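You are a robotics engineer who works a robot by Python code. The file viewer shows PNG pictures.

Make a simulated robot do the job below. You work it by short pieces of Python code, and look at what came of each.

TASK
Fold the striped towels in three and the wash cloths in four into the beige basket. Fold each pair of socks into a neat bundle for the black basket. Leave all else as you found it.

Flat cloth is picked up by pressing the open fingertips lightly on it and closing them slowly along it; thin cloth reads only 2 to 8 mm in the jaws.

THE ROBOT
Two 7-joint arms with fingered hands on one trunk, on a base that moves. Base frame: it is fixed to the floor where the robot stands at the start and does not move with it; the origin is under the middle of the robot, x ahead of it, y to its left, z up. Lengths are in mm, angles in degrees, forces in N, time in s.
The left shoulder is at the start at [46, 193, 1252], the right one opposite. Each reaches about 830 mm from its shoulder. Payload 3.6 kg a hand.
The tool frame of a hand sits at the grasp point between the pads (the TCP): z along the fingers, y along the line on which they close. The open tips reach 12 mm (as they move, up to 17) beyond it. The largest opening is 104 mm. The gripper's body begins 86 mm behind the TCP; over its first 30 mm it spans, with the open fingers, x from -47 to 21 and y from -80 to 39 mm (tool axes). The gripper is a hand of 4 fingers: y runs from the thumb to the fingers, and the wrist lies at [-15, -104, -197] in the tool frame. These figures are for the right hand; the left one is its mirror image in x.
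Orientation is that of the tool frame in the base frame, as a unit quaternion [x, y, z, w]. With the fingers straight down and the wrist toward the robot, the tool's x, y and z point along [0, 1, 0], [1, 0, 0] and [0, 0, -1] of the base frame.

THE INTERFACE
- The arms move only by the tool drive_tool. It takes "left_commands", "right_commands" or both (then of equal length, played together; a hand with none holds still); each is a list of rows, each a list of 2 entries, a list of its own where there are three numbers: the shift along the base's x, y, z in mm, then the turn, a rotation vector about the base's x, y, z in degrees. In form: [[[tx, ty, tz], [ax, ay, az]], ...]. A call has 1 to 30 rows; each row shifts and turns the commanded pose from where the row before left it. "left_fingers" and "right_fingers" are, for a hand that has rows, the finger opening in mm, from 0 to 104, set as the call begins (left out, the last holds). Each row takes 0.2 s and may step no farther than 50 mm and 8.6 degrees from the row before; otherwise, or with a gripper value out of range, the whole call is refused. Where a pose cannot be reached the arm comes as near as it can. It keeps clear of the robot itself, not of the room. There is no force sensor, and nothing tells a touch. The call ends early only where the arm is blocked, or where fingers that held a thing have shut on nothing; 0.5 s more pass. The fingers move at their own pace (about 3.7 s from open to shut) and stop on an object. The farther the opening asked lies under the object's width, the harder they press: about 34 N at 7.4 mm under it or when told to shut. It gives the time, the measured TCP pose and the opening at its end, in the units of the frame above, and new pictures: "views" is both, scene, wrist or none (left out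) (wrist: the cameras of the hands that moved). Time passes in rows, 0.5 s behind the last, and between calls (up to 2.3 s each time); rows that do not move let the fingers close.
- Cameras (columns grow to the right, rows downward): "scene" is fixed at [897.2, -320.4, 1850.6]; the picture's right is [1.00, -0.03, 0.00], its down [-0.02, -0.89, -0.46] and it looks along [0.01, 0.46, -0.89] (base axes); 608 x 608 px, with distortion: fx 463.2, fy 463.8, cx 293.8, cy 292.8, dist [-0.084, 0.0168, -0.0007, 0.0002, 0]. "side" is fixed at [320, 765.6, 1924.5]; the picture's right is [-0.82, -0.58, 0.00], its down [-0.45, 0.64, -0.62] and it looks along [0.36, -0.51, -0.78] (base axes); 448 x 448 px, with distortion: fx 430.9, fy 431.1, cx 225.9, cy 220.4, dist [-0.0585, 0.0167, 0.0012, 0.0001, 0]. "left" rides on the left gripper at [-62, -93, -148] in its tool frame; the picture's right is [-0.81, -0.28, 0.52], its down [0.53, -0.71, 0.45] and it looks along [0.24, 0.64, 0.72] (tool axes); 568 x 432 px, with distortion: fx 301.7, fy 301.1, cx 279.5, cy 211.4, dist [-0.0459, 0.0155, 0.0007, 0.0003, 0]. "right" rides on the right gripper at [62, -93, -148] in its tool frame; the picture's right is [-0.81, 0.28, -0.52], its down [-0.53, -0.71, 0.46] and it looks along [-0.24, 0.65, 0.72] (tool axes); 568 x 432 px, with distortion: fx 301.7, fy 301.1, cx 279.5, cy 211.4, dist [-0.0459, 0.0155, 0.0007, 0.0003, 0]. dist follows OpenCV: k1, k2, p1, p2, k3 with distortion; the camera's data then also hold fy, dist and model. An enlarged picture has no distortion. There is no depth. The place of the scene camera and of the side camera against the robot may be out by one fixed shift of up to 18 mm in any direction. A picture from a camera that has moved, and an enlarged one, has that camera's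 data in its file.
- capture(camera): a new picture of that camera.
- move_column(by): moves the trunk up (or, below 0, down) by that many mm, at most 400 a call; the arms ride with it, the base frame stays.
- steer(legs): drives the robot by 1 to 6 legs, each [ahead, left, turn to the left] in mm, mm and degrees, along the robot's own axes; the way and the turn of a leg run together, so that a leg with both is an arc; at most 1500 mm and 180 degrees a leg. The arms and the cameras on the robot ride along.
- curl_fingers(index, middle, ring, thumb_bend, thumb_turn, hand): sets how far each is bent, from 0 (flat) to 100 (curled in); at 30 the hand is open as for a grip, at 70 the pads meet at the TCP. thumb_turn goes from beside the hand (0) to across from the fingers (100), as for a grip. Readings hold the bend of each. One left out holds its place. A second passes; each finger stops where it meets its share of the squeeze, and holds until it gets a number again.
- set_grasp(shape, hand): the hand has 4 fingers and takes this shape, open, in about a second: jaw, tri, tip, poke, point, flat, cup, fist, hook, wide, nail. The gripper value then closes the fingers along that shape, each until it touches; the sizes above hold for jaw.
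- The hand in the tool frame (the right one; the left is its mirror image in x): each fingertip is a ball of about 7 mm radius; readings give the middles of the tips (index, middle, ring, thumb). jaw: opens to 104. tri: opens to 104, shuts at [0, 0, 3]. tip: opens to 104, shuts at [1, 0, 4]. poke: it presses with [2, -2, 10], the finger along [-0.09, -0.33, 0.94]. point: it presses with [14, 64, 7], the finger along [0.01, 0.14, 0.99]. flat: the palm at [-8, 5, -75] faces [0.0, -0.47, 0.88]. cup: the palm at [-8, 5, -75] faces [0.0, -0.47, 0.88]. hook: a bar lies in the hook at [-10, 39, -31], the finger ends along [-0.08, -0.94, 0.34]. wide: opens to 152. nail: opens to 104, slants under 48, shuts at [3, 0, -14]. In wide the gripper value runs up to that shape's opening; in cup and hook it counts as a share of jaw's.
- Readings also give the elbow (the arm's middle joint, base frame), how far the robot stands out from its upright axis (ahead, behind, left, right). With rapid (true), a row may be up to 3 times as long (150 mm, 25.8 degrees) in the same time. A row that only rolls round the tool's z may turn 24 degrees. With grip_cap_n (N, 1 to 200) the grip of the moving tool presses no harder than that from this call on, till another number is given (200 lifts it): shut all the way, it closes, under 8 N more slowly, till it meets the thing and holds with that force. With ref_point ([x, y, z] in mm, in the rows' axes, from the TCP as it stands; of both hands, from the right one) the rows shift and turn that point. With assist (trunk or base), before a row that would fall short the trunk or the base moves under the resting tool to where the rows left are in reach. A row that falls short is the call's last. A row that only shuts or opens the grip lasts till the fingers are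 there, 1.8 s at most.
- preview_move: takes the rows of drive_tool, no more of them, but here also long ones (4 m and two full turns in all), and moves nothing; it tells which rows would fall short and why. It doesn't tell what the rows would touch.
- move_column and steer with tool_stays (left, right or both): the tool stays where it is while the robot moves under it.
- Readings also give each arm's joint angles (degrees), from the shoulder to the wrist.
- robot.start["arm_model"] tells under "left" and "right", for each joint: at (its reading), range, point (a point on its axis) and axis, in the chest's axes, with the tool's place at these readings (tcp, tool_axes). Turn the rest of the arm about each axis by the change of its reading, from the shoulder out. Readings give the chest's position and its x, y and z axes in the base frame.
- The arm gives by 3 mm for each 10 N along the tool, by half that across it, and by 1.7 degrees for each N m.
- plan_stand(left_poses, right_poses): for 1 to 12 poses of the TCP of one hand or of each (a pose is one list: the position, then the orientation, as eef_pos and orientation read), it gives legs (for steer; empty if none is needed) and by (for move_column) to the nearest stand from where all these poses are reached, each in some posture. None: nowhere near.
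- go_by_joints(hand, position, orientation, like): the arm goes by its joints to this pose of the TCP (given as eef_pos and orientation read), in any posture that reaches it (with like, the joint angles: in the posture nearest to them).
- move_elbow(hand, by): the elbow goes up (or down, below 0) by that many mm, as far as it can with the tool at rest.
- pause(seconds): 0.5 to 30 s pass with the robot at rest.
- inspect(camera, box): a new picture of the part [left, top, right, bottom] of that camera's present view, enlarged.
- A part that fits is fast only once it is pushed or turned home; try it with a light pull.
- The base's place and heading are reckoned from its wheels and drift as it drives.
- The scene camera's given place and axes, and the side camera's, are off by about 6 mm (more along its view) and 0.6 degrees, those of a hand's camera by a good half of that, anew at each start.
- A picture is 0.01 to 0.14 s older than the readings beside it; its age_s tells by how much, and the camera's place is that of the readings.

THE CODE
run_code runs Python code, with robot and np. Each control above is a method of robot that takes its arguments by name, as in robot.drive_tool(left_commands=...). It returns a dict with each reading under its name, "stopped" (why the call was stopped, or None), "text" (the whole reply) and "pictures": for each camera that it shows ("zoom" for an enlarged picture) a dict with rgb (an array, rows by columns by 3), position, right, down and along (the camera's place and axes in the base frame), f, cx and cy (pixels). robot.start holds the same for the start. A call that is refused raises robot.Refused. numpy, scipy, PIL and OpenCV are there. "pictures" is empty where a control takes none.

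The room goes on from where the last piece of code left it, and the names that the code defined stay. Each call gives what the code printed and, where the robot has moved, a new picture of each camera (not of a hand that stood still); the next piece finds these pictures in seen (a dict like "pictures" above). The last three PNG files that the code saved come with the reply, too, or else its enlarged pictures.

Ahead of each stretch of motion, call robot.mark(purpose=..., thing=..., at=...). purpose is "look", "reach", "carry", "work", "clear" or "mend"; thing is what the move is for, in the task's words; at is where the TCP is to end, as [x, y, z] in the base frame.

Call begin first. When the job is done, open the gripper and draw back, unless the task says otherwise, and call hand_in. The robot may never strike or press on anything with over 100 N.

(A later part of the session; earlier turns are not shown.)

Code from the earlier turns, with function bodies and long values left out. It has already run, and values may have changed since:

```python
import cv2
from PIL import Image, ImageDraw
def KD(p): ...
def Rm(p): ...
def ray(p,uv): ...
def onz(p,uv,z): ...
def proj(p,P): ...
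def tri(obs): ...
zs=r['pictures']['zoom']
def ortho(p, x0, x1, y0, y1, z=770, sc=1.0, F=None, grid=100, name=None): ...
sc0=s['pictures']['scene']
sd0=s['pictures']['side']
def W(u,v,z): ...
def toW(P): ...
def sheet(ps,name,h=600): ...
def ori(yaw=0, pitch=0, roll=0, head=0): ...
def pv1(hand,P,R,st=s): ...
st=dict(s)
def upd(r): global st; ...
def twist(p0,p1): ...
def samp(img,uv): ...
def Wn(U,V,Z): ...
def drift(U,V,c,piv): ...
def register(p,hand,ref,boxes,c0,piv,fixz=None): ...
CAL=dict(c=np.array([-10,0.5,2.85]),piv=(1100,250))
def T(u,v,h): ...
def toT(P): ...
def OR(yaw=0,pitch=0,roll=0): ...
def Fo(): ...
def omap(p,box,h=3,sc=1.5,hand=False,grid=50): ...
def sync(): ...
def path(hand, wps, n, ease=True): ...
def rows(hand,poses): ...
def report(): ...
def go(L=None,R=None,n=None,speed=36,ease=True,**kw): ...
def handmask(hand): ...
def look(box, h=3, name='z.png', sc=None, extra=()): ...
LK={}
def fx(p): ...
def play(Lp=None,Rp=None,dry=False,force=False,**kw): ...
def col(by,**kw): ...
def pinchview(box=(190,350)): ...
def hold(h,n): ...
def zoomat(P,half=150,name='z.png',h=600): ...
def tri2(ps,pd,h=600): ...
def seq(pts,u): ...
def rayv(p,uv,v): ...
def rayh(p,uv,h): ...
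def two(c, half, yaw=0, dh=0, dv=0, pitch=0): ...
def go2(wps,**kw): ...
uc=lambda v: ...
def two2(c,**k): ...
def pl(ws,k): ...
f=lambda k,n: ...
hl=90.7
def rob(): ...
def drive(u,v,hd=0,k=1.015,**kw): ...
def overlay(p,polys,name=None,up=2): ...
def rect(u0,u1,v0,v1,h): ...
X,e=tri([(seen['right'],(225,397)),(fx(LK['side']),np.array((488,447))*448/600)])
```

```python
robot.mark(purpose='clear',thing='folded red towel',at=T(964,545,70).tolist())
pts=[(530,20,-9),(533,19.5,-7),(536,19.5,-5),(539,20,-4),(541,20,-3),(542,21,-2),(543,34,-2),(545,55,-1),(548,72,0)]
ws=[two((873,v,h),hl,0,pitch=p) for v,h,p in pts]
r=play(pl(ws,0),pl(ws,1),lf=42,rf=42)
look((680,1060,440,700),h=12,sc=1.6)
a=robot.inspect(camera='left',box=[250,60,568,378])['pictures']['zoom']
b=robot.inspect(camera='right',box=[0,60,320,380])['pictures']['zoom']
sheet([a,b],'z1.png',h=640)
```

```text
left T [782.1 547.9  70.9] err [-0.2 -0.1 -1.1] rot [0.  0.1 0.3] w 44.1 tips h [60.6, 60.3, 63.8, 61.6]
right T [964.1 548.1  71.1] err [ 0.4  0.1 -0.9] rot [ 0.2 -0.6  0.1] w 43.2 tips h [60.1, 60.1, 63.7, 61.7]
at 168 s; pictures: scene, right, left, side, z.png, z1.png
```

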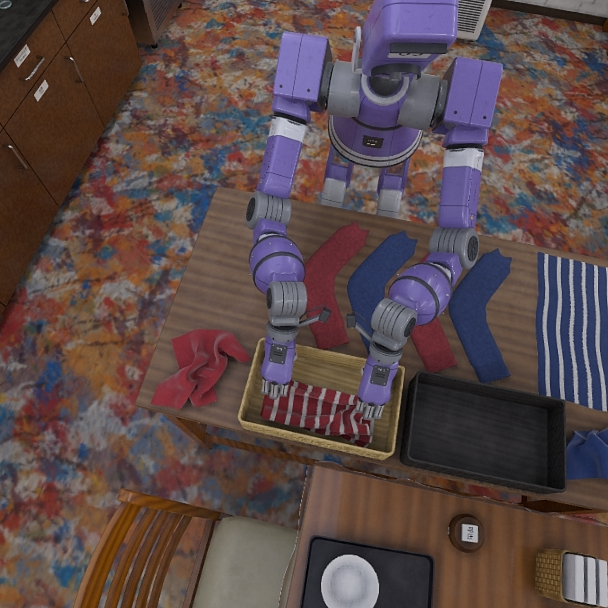

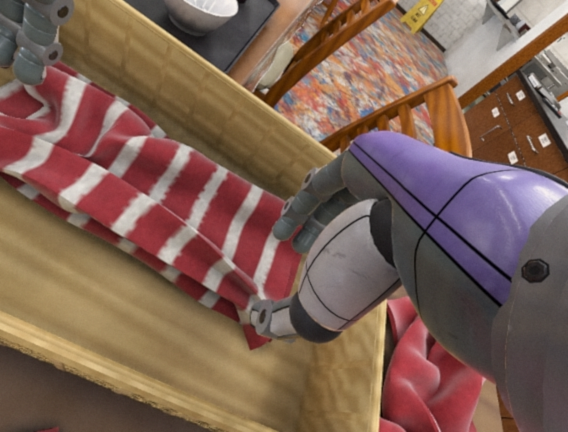

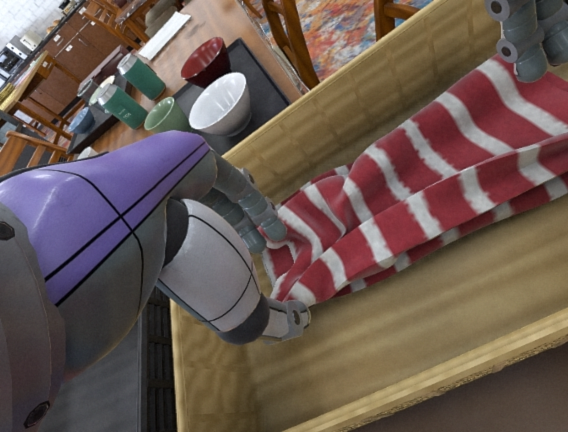

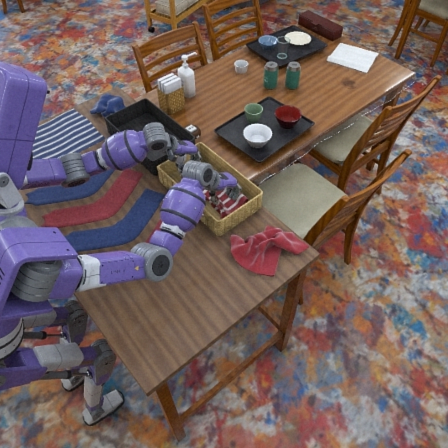

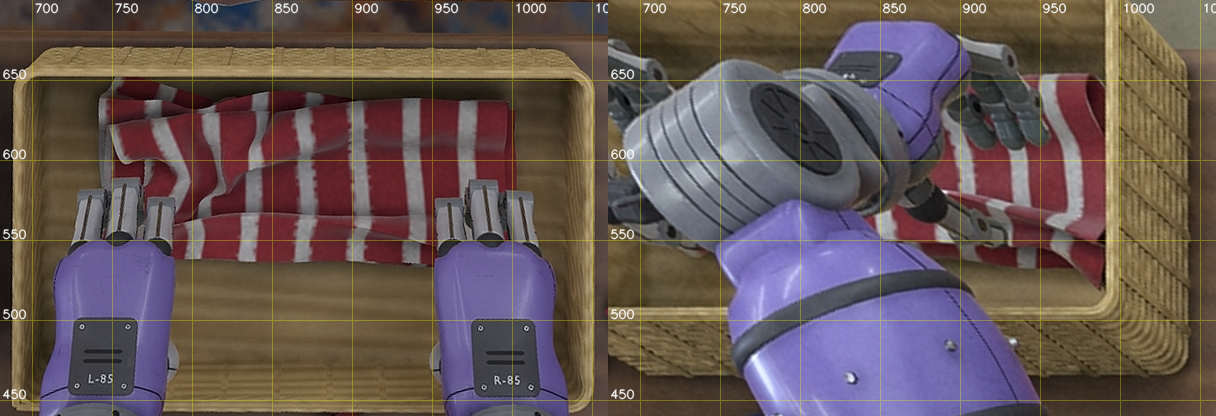

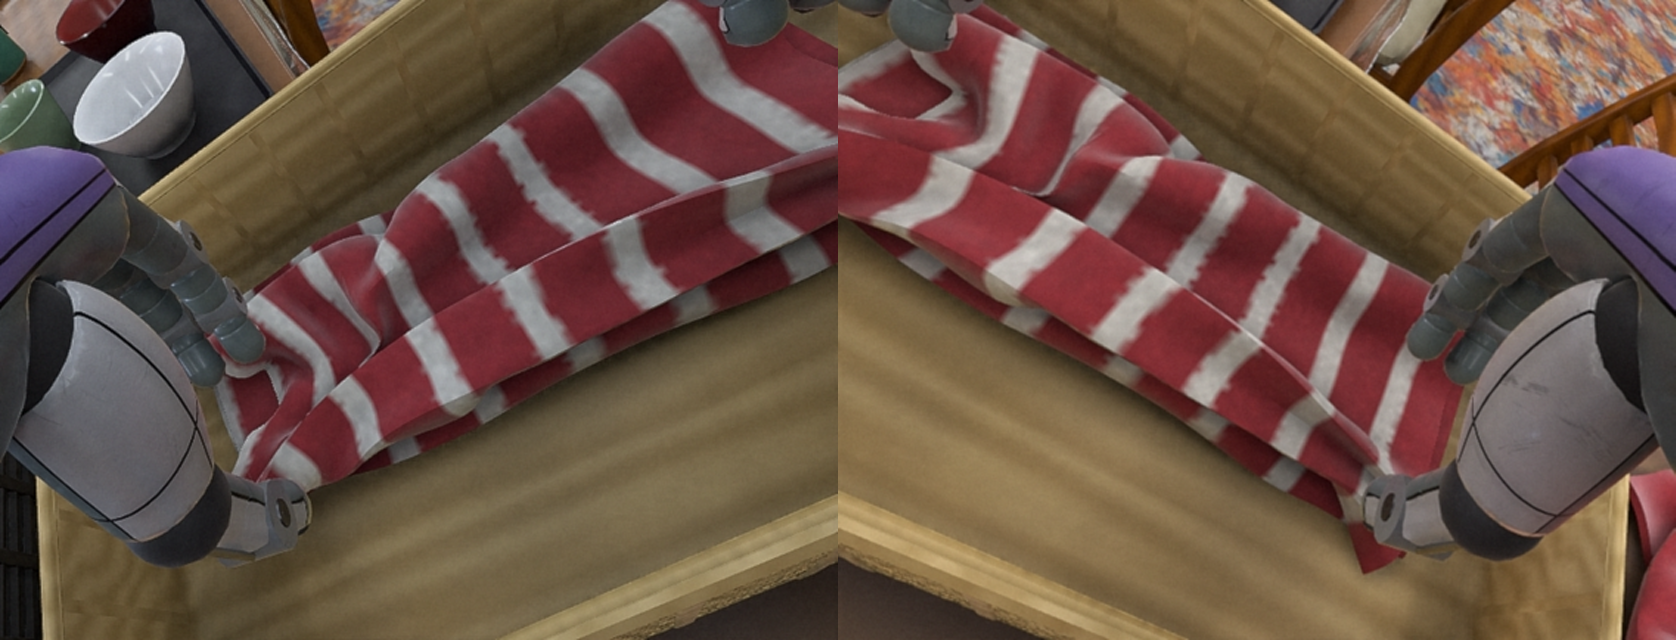

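```python
box=(720,1020,490,670)
ims=[]
for h in (15,30):
    ims.append(np.hstack([omap(LK['scene'],box,h,2),omap(seen['left'],box,h,2,hand=True),omap(seen['right'],box,h,2,hand=True)]))
Image.fromarray(np.vstack(ims)).save('z.png')
```

```text
at 168 s; pictures: z.png
```

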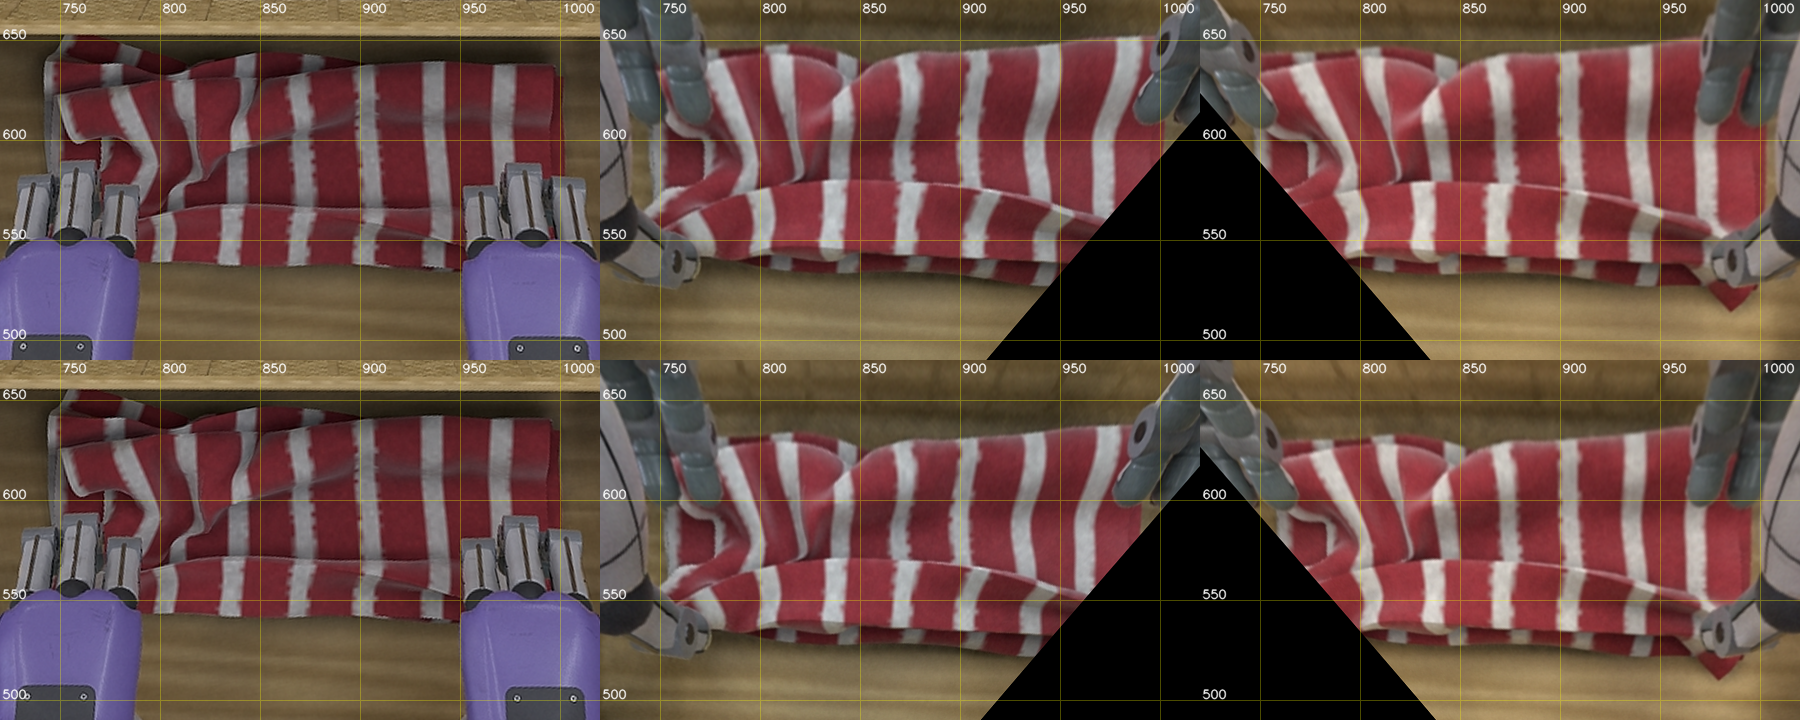

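```python
robot.mark(purpose='work',thing='folded red towel, smooth the top',at=T(956,568,20).tolist())
r=go([(796,570,50,-5,1,0),(797,572,19.5,-6,2,0)],[(957,566,50,5,1,0),(957,568,19.5,6,2,0)],n=7,lf=32,rf=32)
print(st['left_bend'],st['right_bend'])
pinchview((170,400));Image.open('z1.png').save('z0.png')
r=upd(robot.curl_fingers(thumb_bend=22,hand='left'));report();print(st['left_bend'],st['left_fingertips'])
r=upd(robot.curl_fingers(thumb_bend=22,hand='right'));report();print(st['right_bend'],st['right_fingertips'])
a=robot.inspect(camera='left',box=[250,100,568,418])['pictures']['zoom']
b=robot.inspect(camera='right',box=[0,100,320,420])['pictures']['zoom']
sheet([a,b],'z1.png',h=600)
```

```text
left T [797.4 571.6  20.1] err [ 0.4 -0.4  0.6] rot [-0.4  0.2  0.4] w 30.7 tips h [9.9, 10.0, 13.6, 8.3]
right T [956.3 567.9  20.1] err [-0.7 -0.1  0.6] rot [ 0.  -0.3  0.2] w 31.0 tips h [9.6, 9.2, 13.2, 9.3]
[57.0, 58.0, 58.0, 58.0, 100.0] [58.0, 58.0, 58.0, 58.0, 100.0]
left T [797.2 571.7  18.8] err [ 0.2 -0.3 -0.7] rot [-0.3  0.3  0.4] w 74.5 tips h [8.6, 8.7, 12.2, 9.8]
right T [957.1 567.9  19. ] err [ 0.1 -0.1 -0.5] rot [ 0.2 -0.3  0.1] w 22.9 tips h [9.4, 8.7, 12.5, 9.4]
[57.0, 58.0, 58.0, 25.0, 100.0] [[-6.0, 22.6, 4.2], [10.9, 22.1, 4.0], [27.1, 24.6, 0.5], [7.4, -64.9, -0.7]]
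left T [797.3 571.7  18.8] err [ 0.3 -0.3 -0.7] rot [-0.3  0.3  0.4] w 74.5 tips h [8.6, 8.7, 12.2, 9.8]
right T [957.2 567.6  18.5] err [ 0.2 -0.4 -1. ] rot [ 0.2 -0.3  0.1] w 67.3 tips h [8.9, 7.7, 12.0, 10.7]
[63.0, 63.0, 67.0, 21.0, 100.0] [[5.8, 17.0, 3.2], [-10.4, 15.8, 4.2], [-28.3, 11.5, -0.3], [-6.4, -63.8, -1.3]]
at 172 s; pictures: scene, right, left, side, z0.png, z1.png
```

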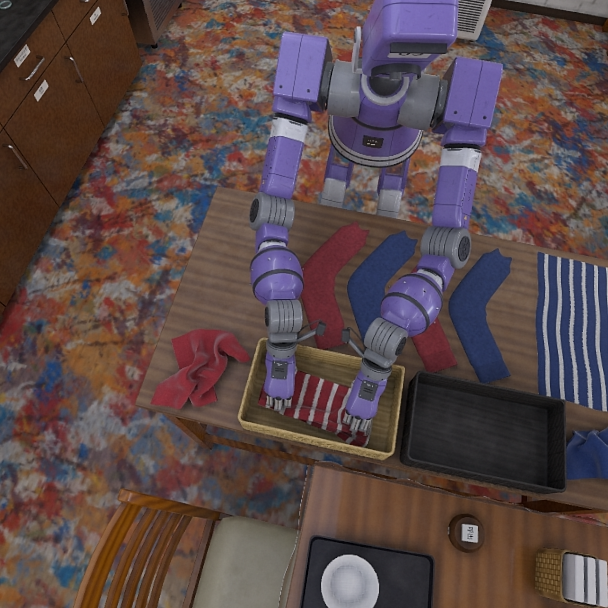

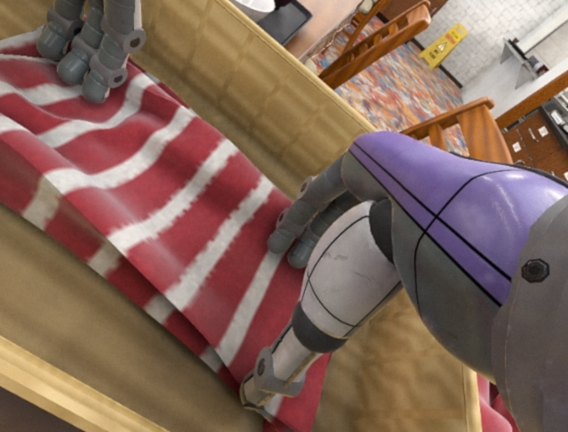

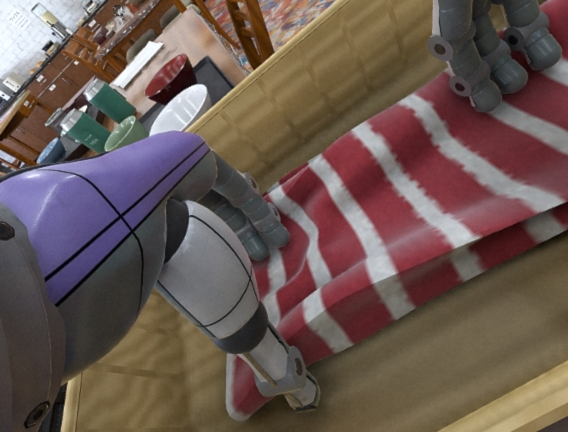

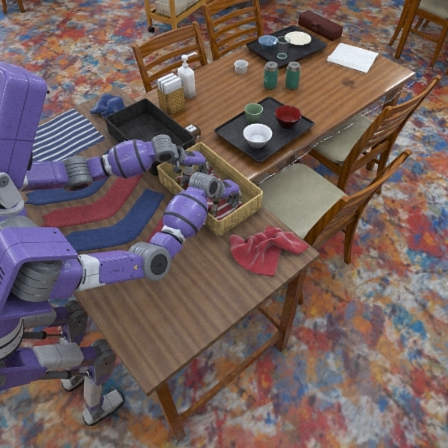

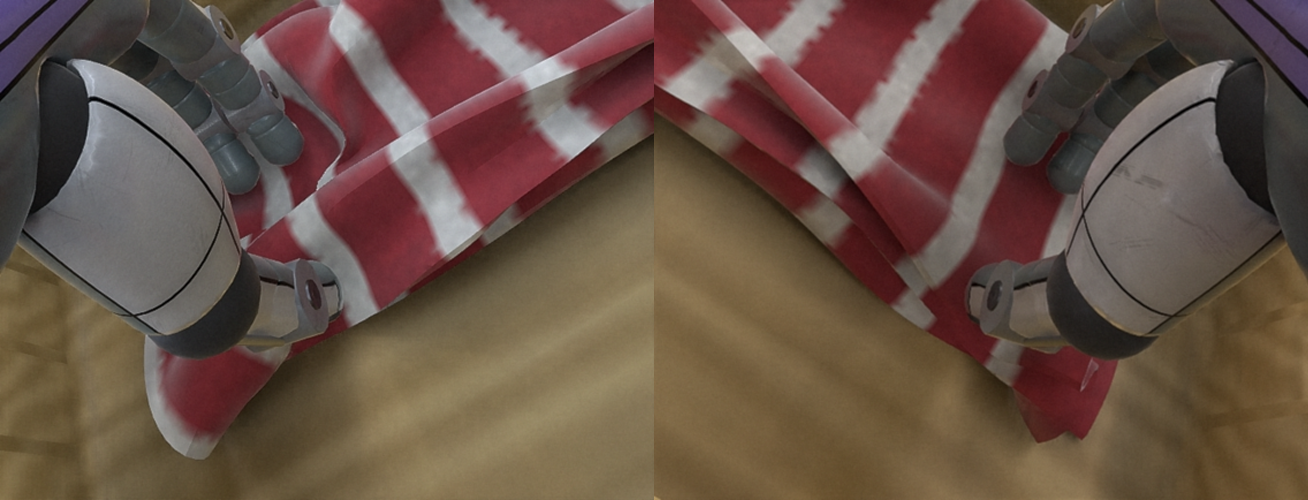

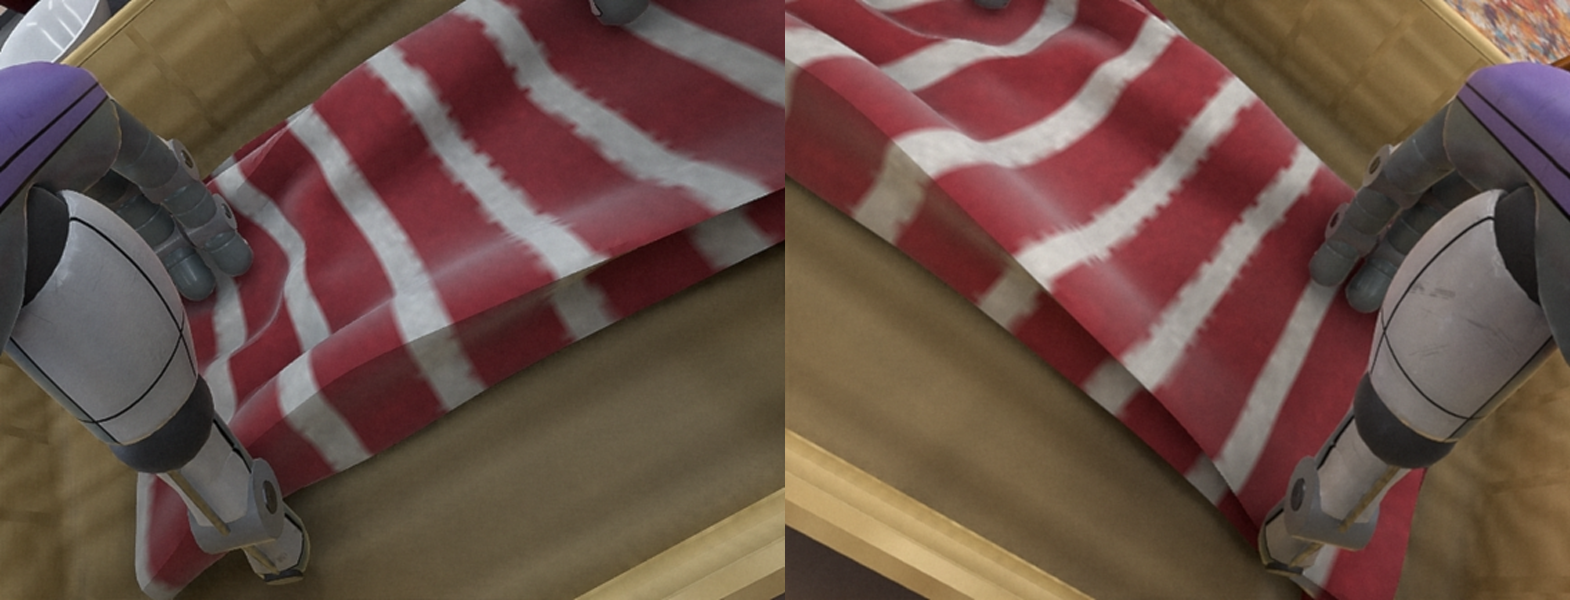

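```python
robot.mark(purpose='clear',thing='folded red towel',at=T(975,440,230).tolist())
r=go([(797,572,60,-6,2,0),(790,555,130,-4,4,0),(770,480,160,-2,4,0)],[(957,568,60,6,2,0),(960,552,130,4,4,0),(968,480,160,2,4,0)],n=10,lf=41,rf=41)
look((680,1060,440,700),h=15,sc=1.6)
a=robot.inspect(camera='left',box=[230,40,568,378])['pictures']['zoom']
b=robot.inspect(camera='right',box=[0,40,338,378])['pictures']['zoom']
sheet([a,b],'z1.png',h=640)
```

```text
left T [769.9 479.8 159. ] err [-0.1 -0.2 -1. ] rot [-0.5  0.3  0.1] w 38.9 tips h [150.1, 149.9, 154.0, 146.5]
right T [968.3 479.9 158.2] err [ 0.3 -0.1 -1.8] rot [-0.  -0.2 -0.1] w 40.3 tips h [148.4, 148.9, 152.5, 146.0]
at 174 s; pictures: scene, right, left, side, z.png, z1.png
```

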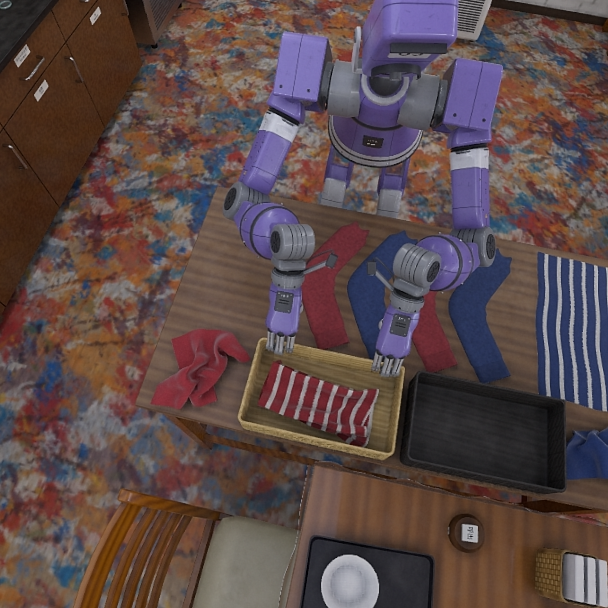

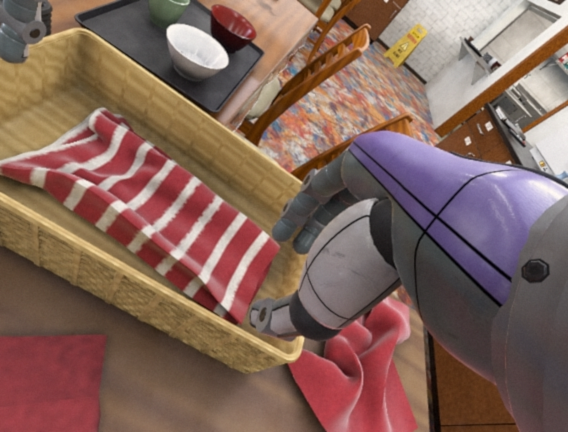

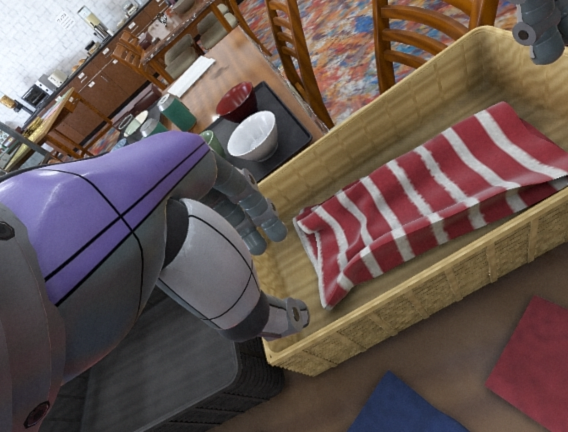

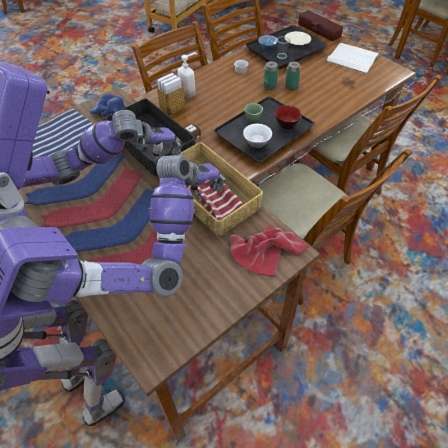

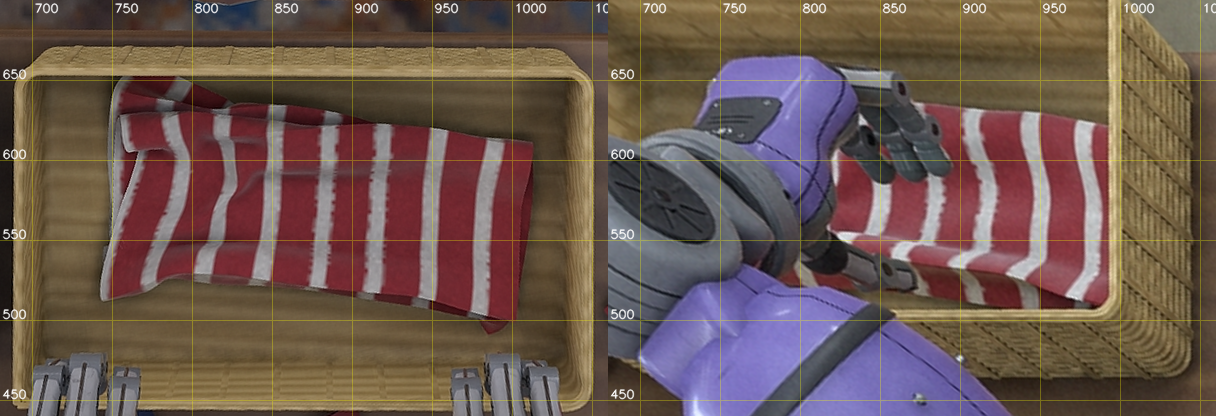

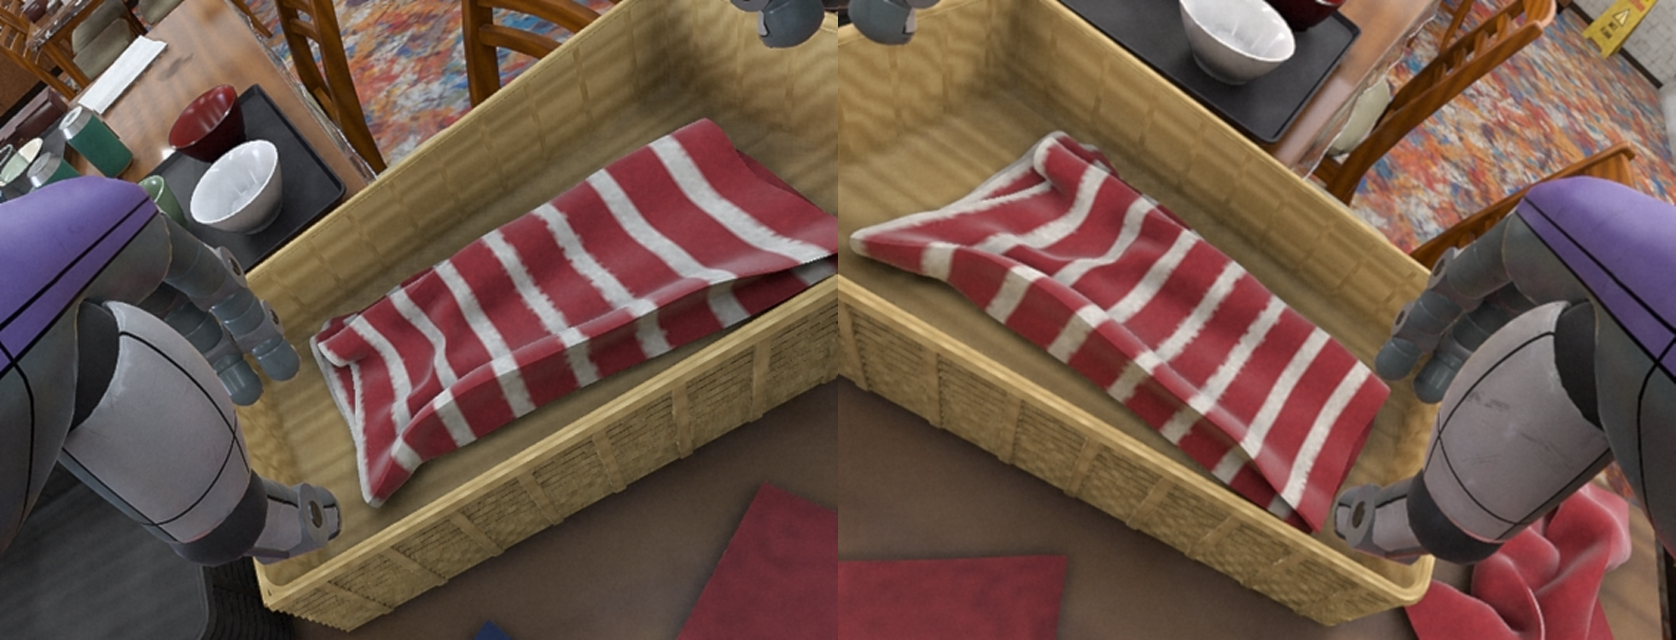

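```python
robot.mark(purpose='work',thing='folded red towel, press the crease',at=T(962,622,21).tolist())
r=go([(790,560,120,-5,10,0),(803,604,55,-6,18,0),(804,608,36,-6,18,0)],[(965,552,120,4,10,0),(963,590,55,4,18,0),(963,594,36,4,18,0)],n=10,lf=13,rf=13)
r=go([(804,617,28,-6,19,0),(804,628,23,-6,20,0),(804,633,20.5,-6,20,0)],[(963,604,28,4,19,0),(963,617,23,4,20,0),(963,624,20.5,4,20,0)],n=6)
pinchview((150,400))
r=go([(804,630,45,-6,19,0),(795,590,120,-5,10,0),(775,500,160,-2,4,0)],[(963,621,45,4,19,0),(965,585,120,4,10,0),(968,500,160,2,4,0)],n=9,lf=41,rf=41)
look((680,1060,440,700),h=15,sc=1.6)
```

```text
left T [803.9 608.   34.9] err [-0.1 -0.  -1.1] rot [-0.1  0.2  0.3] w 13.6 tips h [28.2, 28.1, 32.3, 21.4]
right T [963.2 593.1  34.9] err [ 0.2 -0.9 -1.1] rot [ 0.3 -0.2  0.3] w 12.5 tips h [28.3, 29.2, 32.3, 21.1]
left T [804.3 632.3  22.4] err [ 0.3 -0.7  1.9] rot [-0.3 -0.   0.3] w 13.3 tips h [16.2, 16.2, 20.4, 7.7]
right T [962.3 623.2  22.7] err [-0.7 -0.8  2.2] rot [ 0.3 -0.5  0.3] w 14.2 tips h [16.6, 17.4, 20.4, 9.2]
left T [774.6 500.1 158.4] err [-0.4  0.1 -1.6] rot [-0.4  0.1  0.5] w 42.0 tips h [149.1, 149.2, 152.2, 147.0]
right T [968.6 499.3 158.5] err [ 0.6 -0.7 -1.5] rot [ 0.  -0.6 -0.1] w 42.0 tips h [149.0, 149.8, 153.8, 147.1]
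at 181 s; pictures: scene, right, left, side, z1.png, z.png
```

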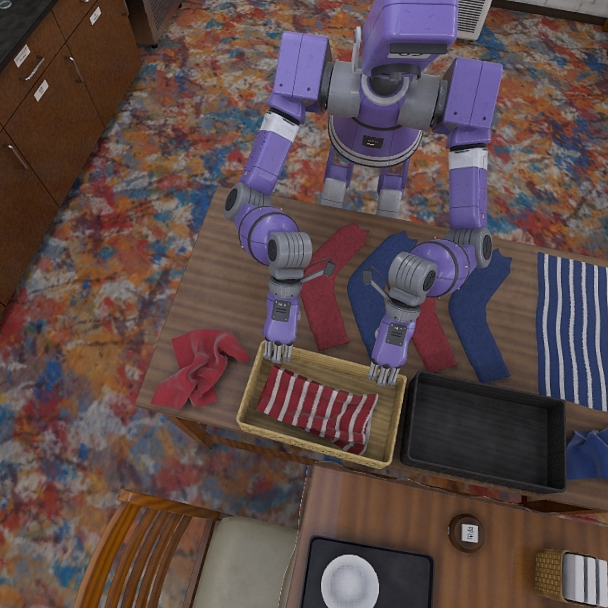

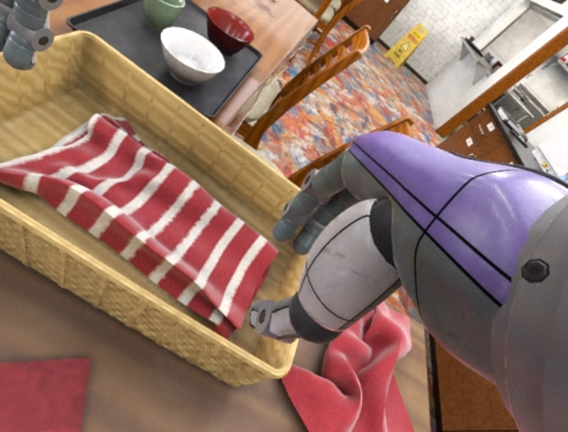

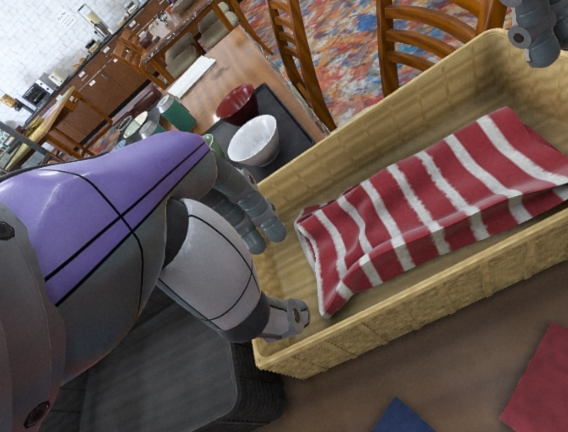

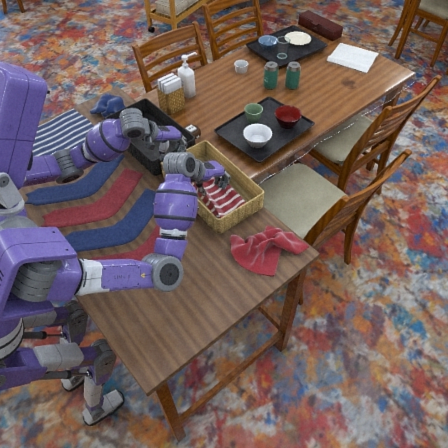

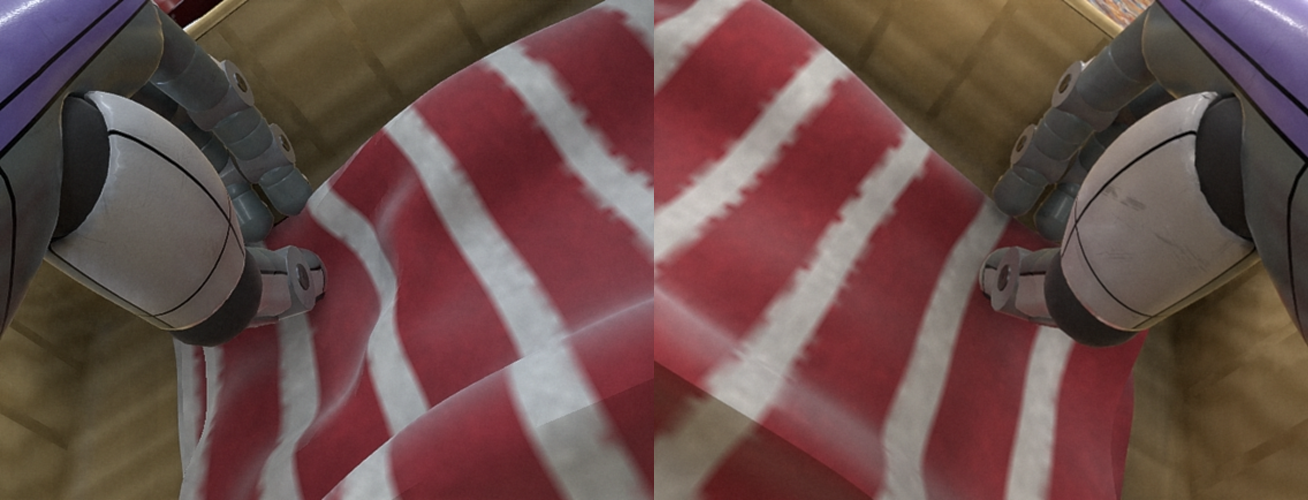

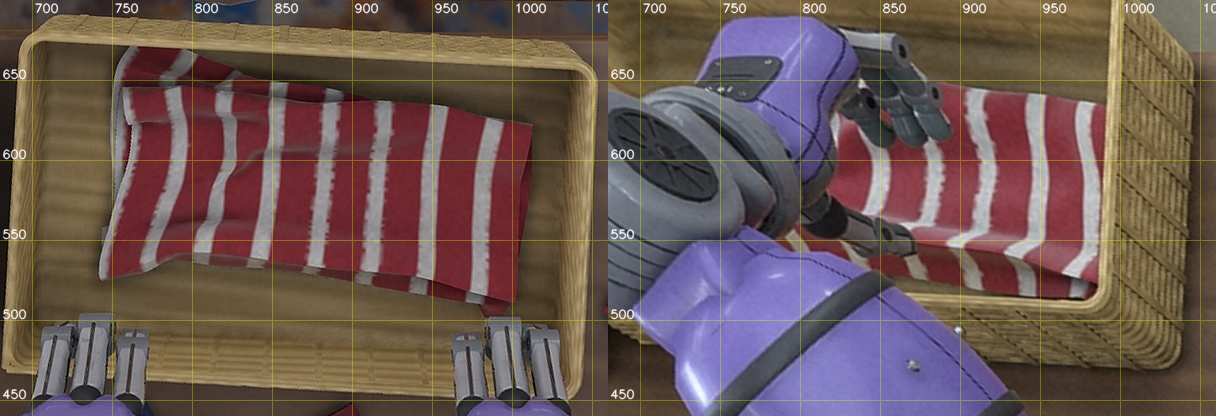

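```python
def outline(im,sc,kind='red'):
    f=im.astype(float);R_,G_,B_=f[...,0],f[...,1],f[...,2];S=f.sum(2)+1
    white=(f.min(2)>0.80*f.max(2))&(f.min(2)>70)
    m=((R_-G_)/S>0.2)&(B_>0.9*G_) if kind=='red' else ((B_-R_)/S>0.1)
    m=(m|white).astype(np.uint8);m=cv2.morphologyEx(m,cv2.MORPH_CLOSE,np.ones((7,7),np.uint8));m=cv2.morphologyEx(m,cv2.MORPH_OPEN,np.ones((5,5),np.uint8))
    c=max(cv2.findContours(m,cv2.RETR_EXTERNAL,cv2.CHAIN_APPROX_NONE)[0],key=cv2.contourArea)
    rr=cv2.minAreaRect(c);return dict(area=cv2.contourArea(c)/sc**2,hull=cv2.contourArea(cv2.convexHull(c))/sc**2,rect=np.array(rr[1])/sc,ang=rr[2])
o=outline(omap(LK['scene'],(720,1025,503,675),18,2,grid=0),2);f0=outline(omap(zs,(990,1298,0,444),3,2,grid=0),2)
print(o,f0,o['area']/f0['area'],o['hull']/f0['area'])
Image.fromarray(omap(LK['scene'],(680,1060,440,710),78,2.4)).save('z.png')
a=robot.inspect(camera='left',box=[280,170,440,330])['pictures']['zoom']
b=robot.inspect(camera='right',box=[130,190,290,350])['pictures']['zoom']
c=robot.inspect(camera='right',box=[0,90,160,250])['pictures']['zoom']
sheet([a,c,b],'z1.png',h=560)
```

```text
{'area': 31311.875, 'hull': 35662.875, 'rect': array([264.8 , 147.08]), 'ang': 5.5923848152160645} {'area': 112212.0, 'hull': 116877.875, 'rect': array([279.15, 430.77]), 'ang': 2.681313991546631} 0.27904212561936337 0.31781694471179556
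at 181 s; pictures: z.png
```

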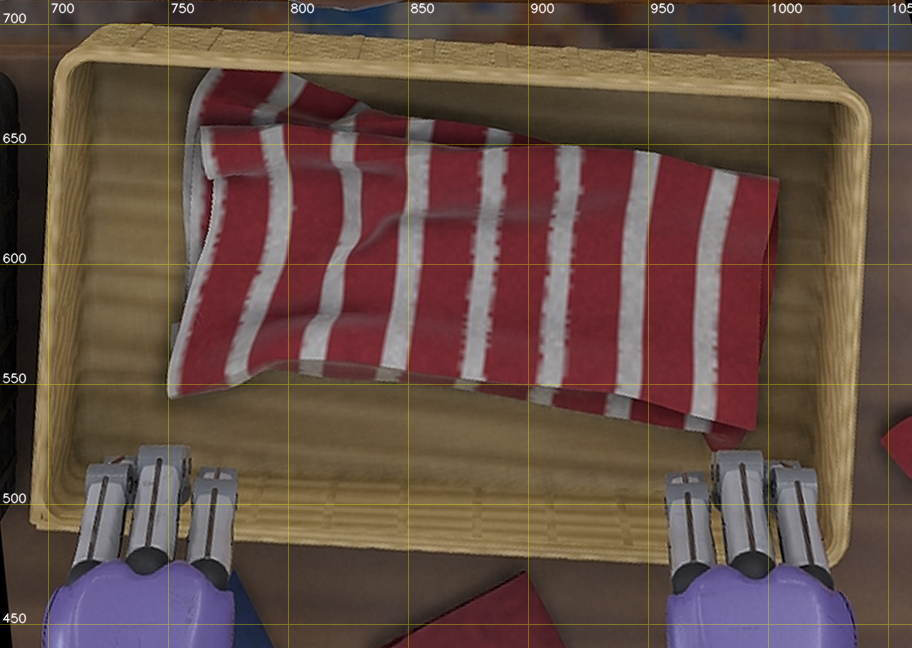

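View /workdir/runs/start0/z1.png

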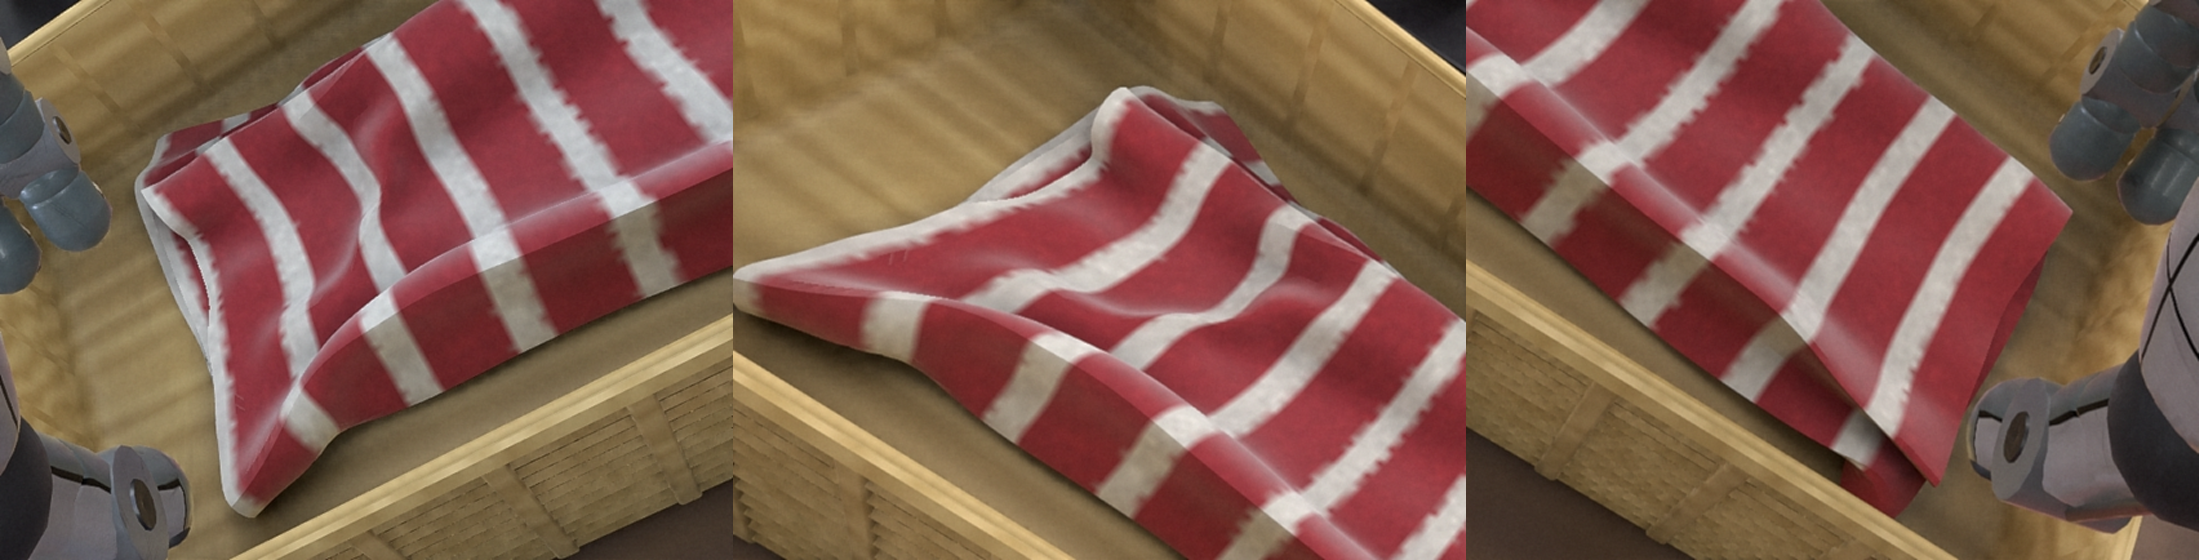

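```python
a=robot.inspect(camera='left',box=[290,110,568,330])['pictures']['zoom']
b=robot.inspect(camera='right',box=[0,110,290,350])['pictures']['zoom']
sheet([a,b],'z2.png',h=700)
```

```text
at 181 s; pictures: z2.png
```

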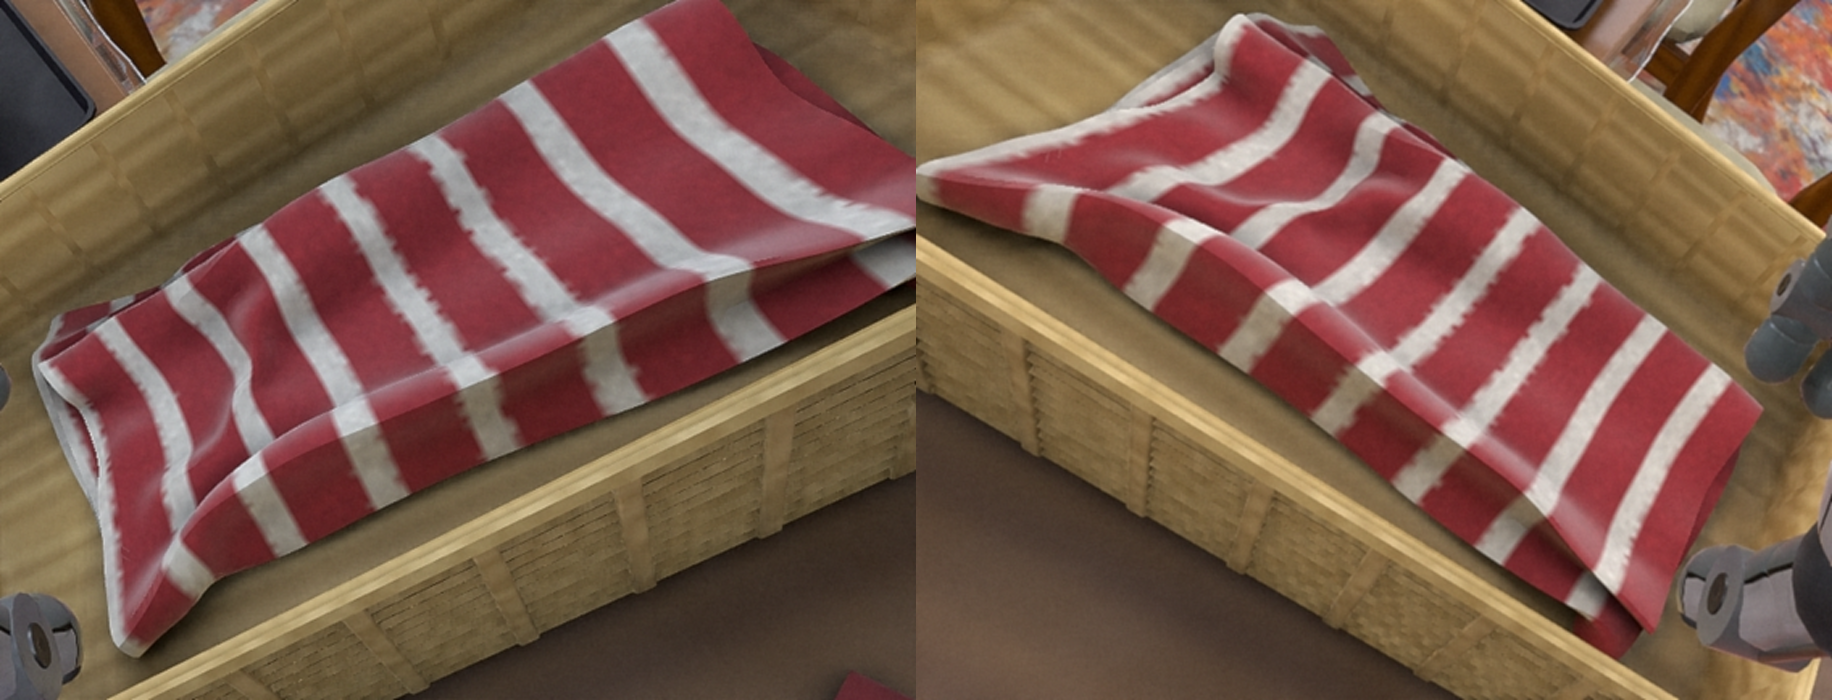

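```python
ka=a['rgb'].shape[0]/700;kb=b['rgb'].shape[0]/700;wa=round(a['rgb'].shape[1]/ka)
print(wa)
for n,p,q in [('s2',(176,548),(1055,192)),('s3',(250,470),(1190,232)),('s4',(350,418),(1290,298)),('s5',(470,368),(1378,365)),('s6',(590,320),(1462,428)),('s7',(725,265),(1545,505)),
              ('foot3',(290,550),(1140,300)),('foot4',(388,503),(1236,365)),('foot5',(508,452),(1328,425)),('foot6',(628,410),(1410,495)),('foot7',(762,353),(1492,560))]:
    X,e=tri([(a,np.array(p)*ka),(b,(np.array(q)-[wa,0])*kb)]);print(n,toT(X).round(1),e)
```

```text
916
s2 [779.  533.8  39.1] [1.4, 1.4]
s3 [810.2 546.8  34.9] [0.9, 0.9]
s4 [844.2 547.5  30. ] [0.8, 0.8]
s5 [879.6 539.3  35.2] [0.2, 0.2]
s6 [913.  536.   31.9] [0.6, 0.6]
s7 [951.4 534.3  20.6] [0.7, 0.7]
foot3 [805.2 533.4   3.7] [0.2, 0.2]
foot4 [839.3 533.4  -2.4] [0.4, 0.4]
foot5 [876.3 525.1   8.1] [0.6, 0.6]
foot6 [911.4 522.6  -1.8] [0.3, 0.3]
foot7 [947.2 516.8  -0.3] [0.4, 0.4]
at 181 s; pictures: none, as the robot has not moved
```

```python
robot.mark(purpose='reach',thing='blue striped towel, line of the first fold',at=T(308,166,12).tolist())
r=drive(218,-250)
u0=rob()[0];print(u0)
r=go([(124,190,135,0,2,0)],[(308,190,135,0,2,0)],lf=39,rf=39)
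P3=dict(left=robot.capture(camera='left')['pictures']['left'],right=robot.capture(camera='right')['pictures']['right'])
def recal(P,boxes,refs=None,apply=True):
    out=[]
    for hand in P:
        for ref in refs:
            c,e,n=register(P[hand],hand,ref,boxes,list(CAL['c'])+[783.3],CAL['piv']);print(hand,c,round(e,1),n);out.append(c)
    return np.array(out)
# move the pivot of the drift to the present work place
def repivot(pv):
    a,b=drift(pv[0],pv[1],CAL['c'],CAL['piv']);CAL['c']=np.array([a-pv[0],b-pv[1],CAL['c'][2]]);CAL['piv']=pv
repivot((220,250));print(CAL)
o=recal(P3,[(75,600,8,432)],[sc0,sd0])
```

```text
leg [-107.9  663.    -0.2] robot [ 223.53 -245.03    0.3 ]
left T [128.7 395.6 158.5] err [0. 0. 0.] rot [0. 0. 0.] w 42.0 tips h [149.2, 149.3, 152.3, 147.1]
right T [321.7 393.8 158.8] err [0. 0. 0.] rot [0. 0. 0.] w 42.0 tips h [149.2, 150.0, 154.1, 147.4]
223.52719537357788
left T [123.7 189.9 135.6] err [-0.3 -0.1  0.6] rot [-0.3  0.2  0.1] w 39.4 tips h [125.9, 125.5, 129.2, 124.8]
right T [307.5 189.3 135.5] err [-0.5 -0.7  0.5] rot [-0.2  0.2 -0. ] w 39.7 tips h [125.7, 126.1, 129.6, 124.3]
{'c': array([ -8.87, -43.02,   2.9 ]), 'piv': (220, 250)}
left [-20.49 -42.17   3.36 790.7 ] 30.0 10863
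left [  5.52 -45.42   2.82 784.84] 11.8 14219
right [-17.18 -57.43   3.71 801.35] 27.8 10801
right [  5.48 -45.4    2.91 784.59] 10.2 15116
at 189 s; pictures: scene, right, left, side
```

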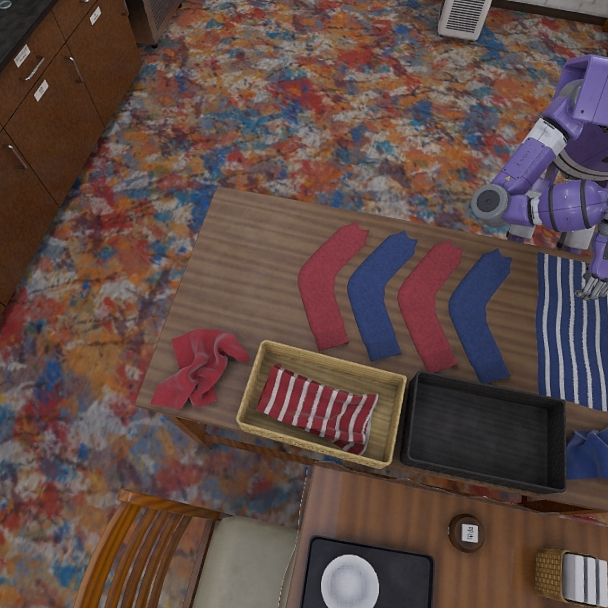

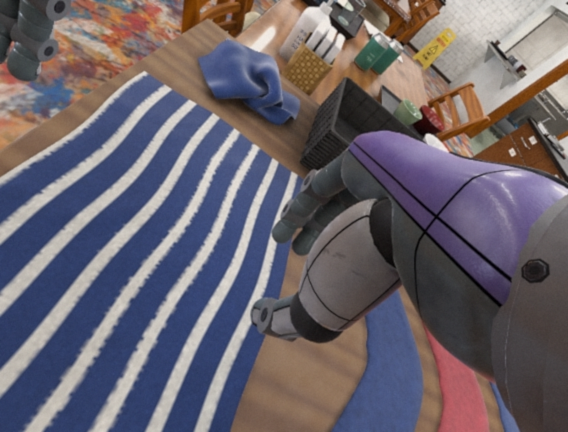

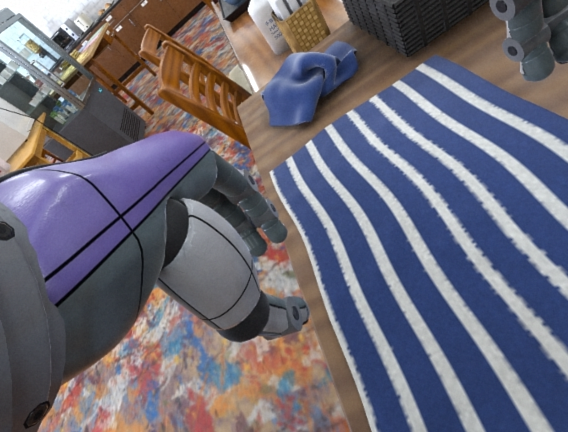

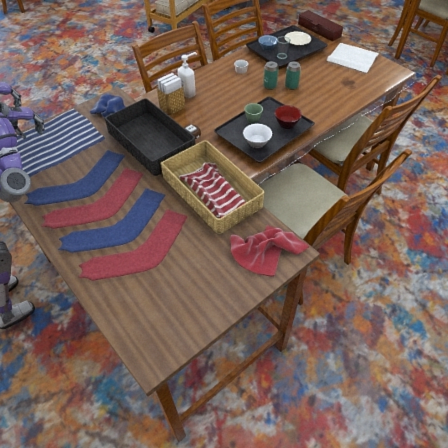

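```python
CAL['c']=np.array([5.5,-45.4,2.87])
o=recal(P3,[(75,600,8,432)],[sc0,sd0])
box=(20,420,-20,680)
Image.fromarray(np.hstack([omap(P3['left'],box,2,1.1,hand=True),omap(P3['right'],box,2,1.1,hand=True),omap(sc0,box,2,1.1),omap(sd0,box,2,1.1)])).save('z.png')
```

```text
left [  0.49 -50.48   3.64 786.76] 7.3 9454
left [  5.52 -45.41   2.82 784.85] 11.8 14258
right [  0.81 -50.8    3.75 785.81] 4.6 10609
right [  5.48 -45.41   2.91 784.6 ] 10.2 15114
at 189 s; pictures: z.png
```

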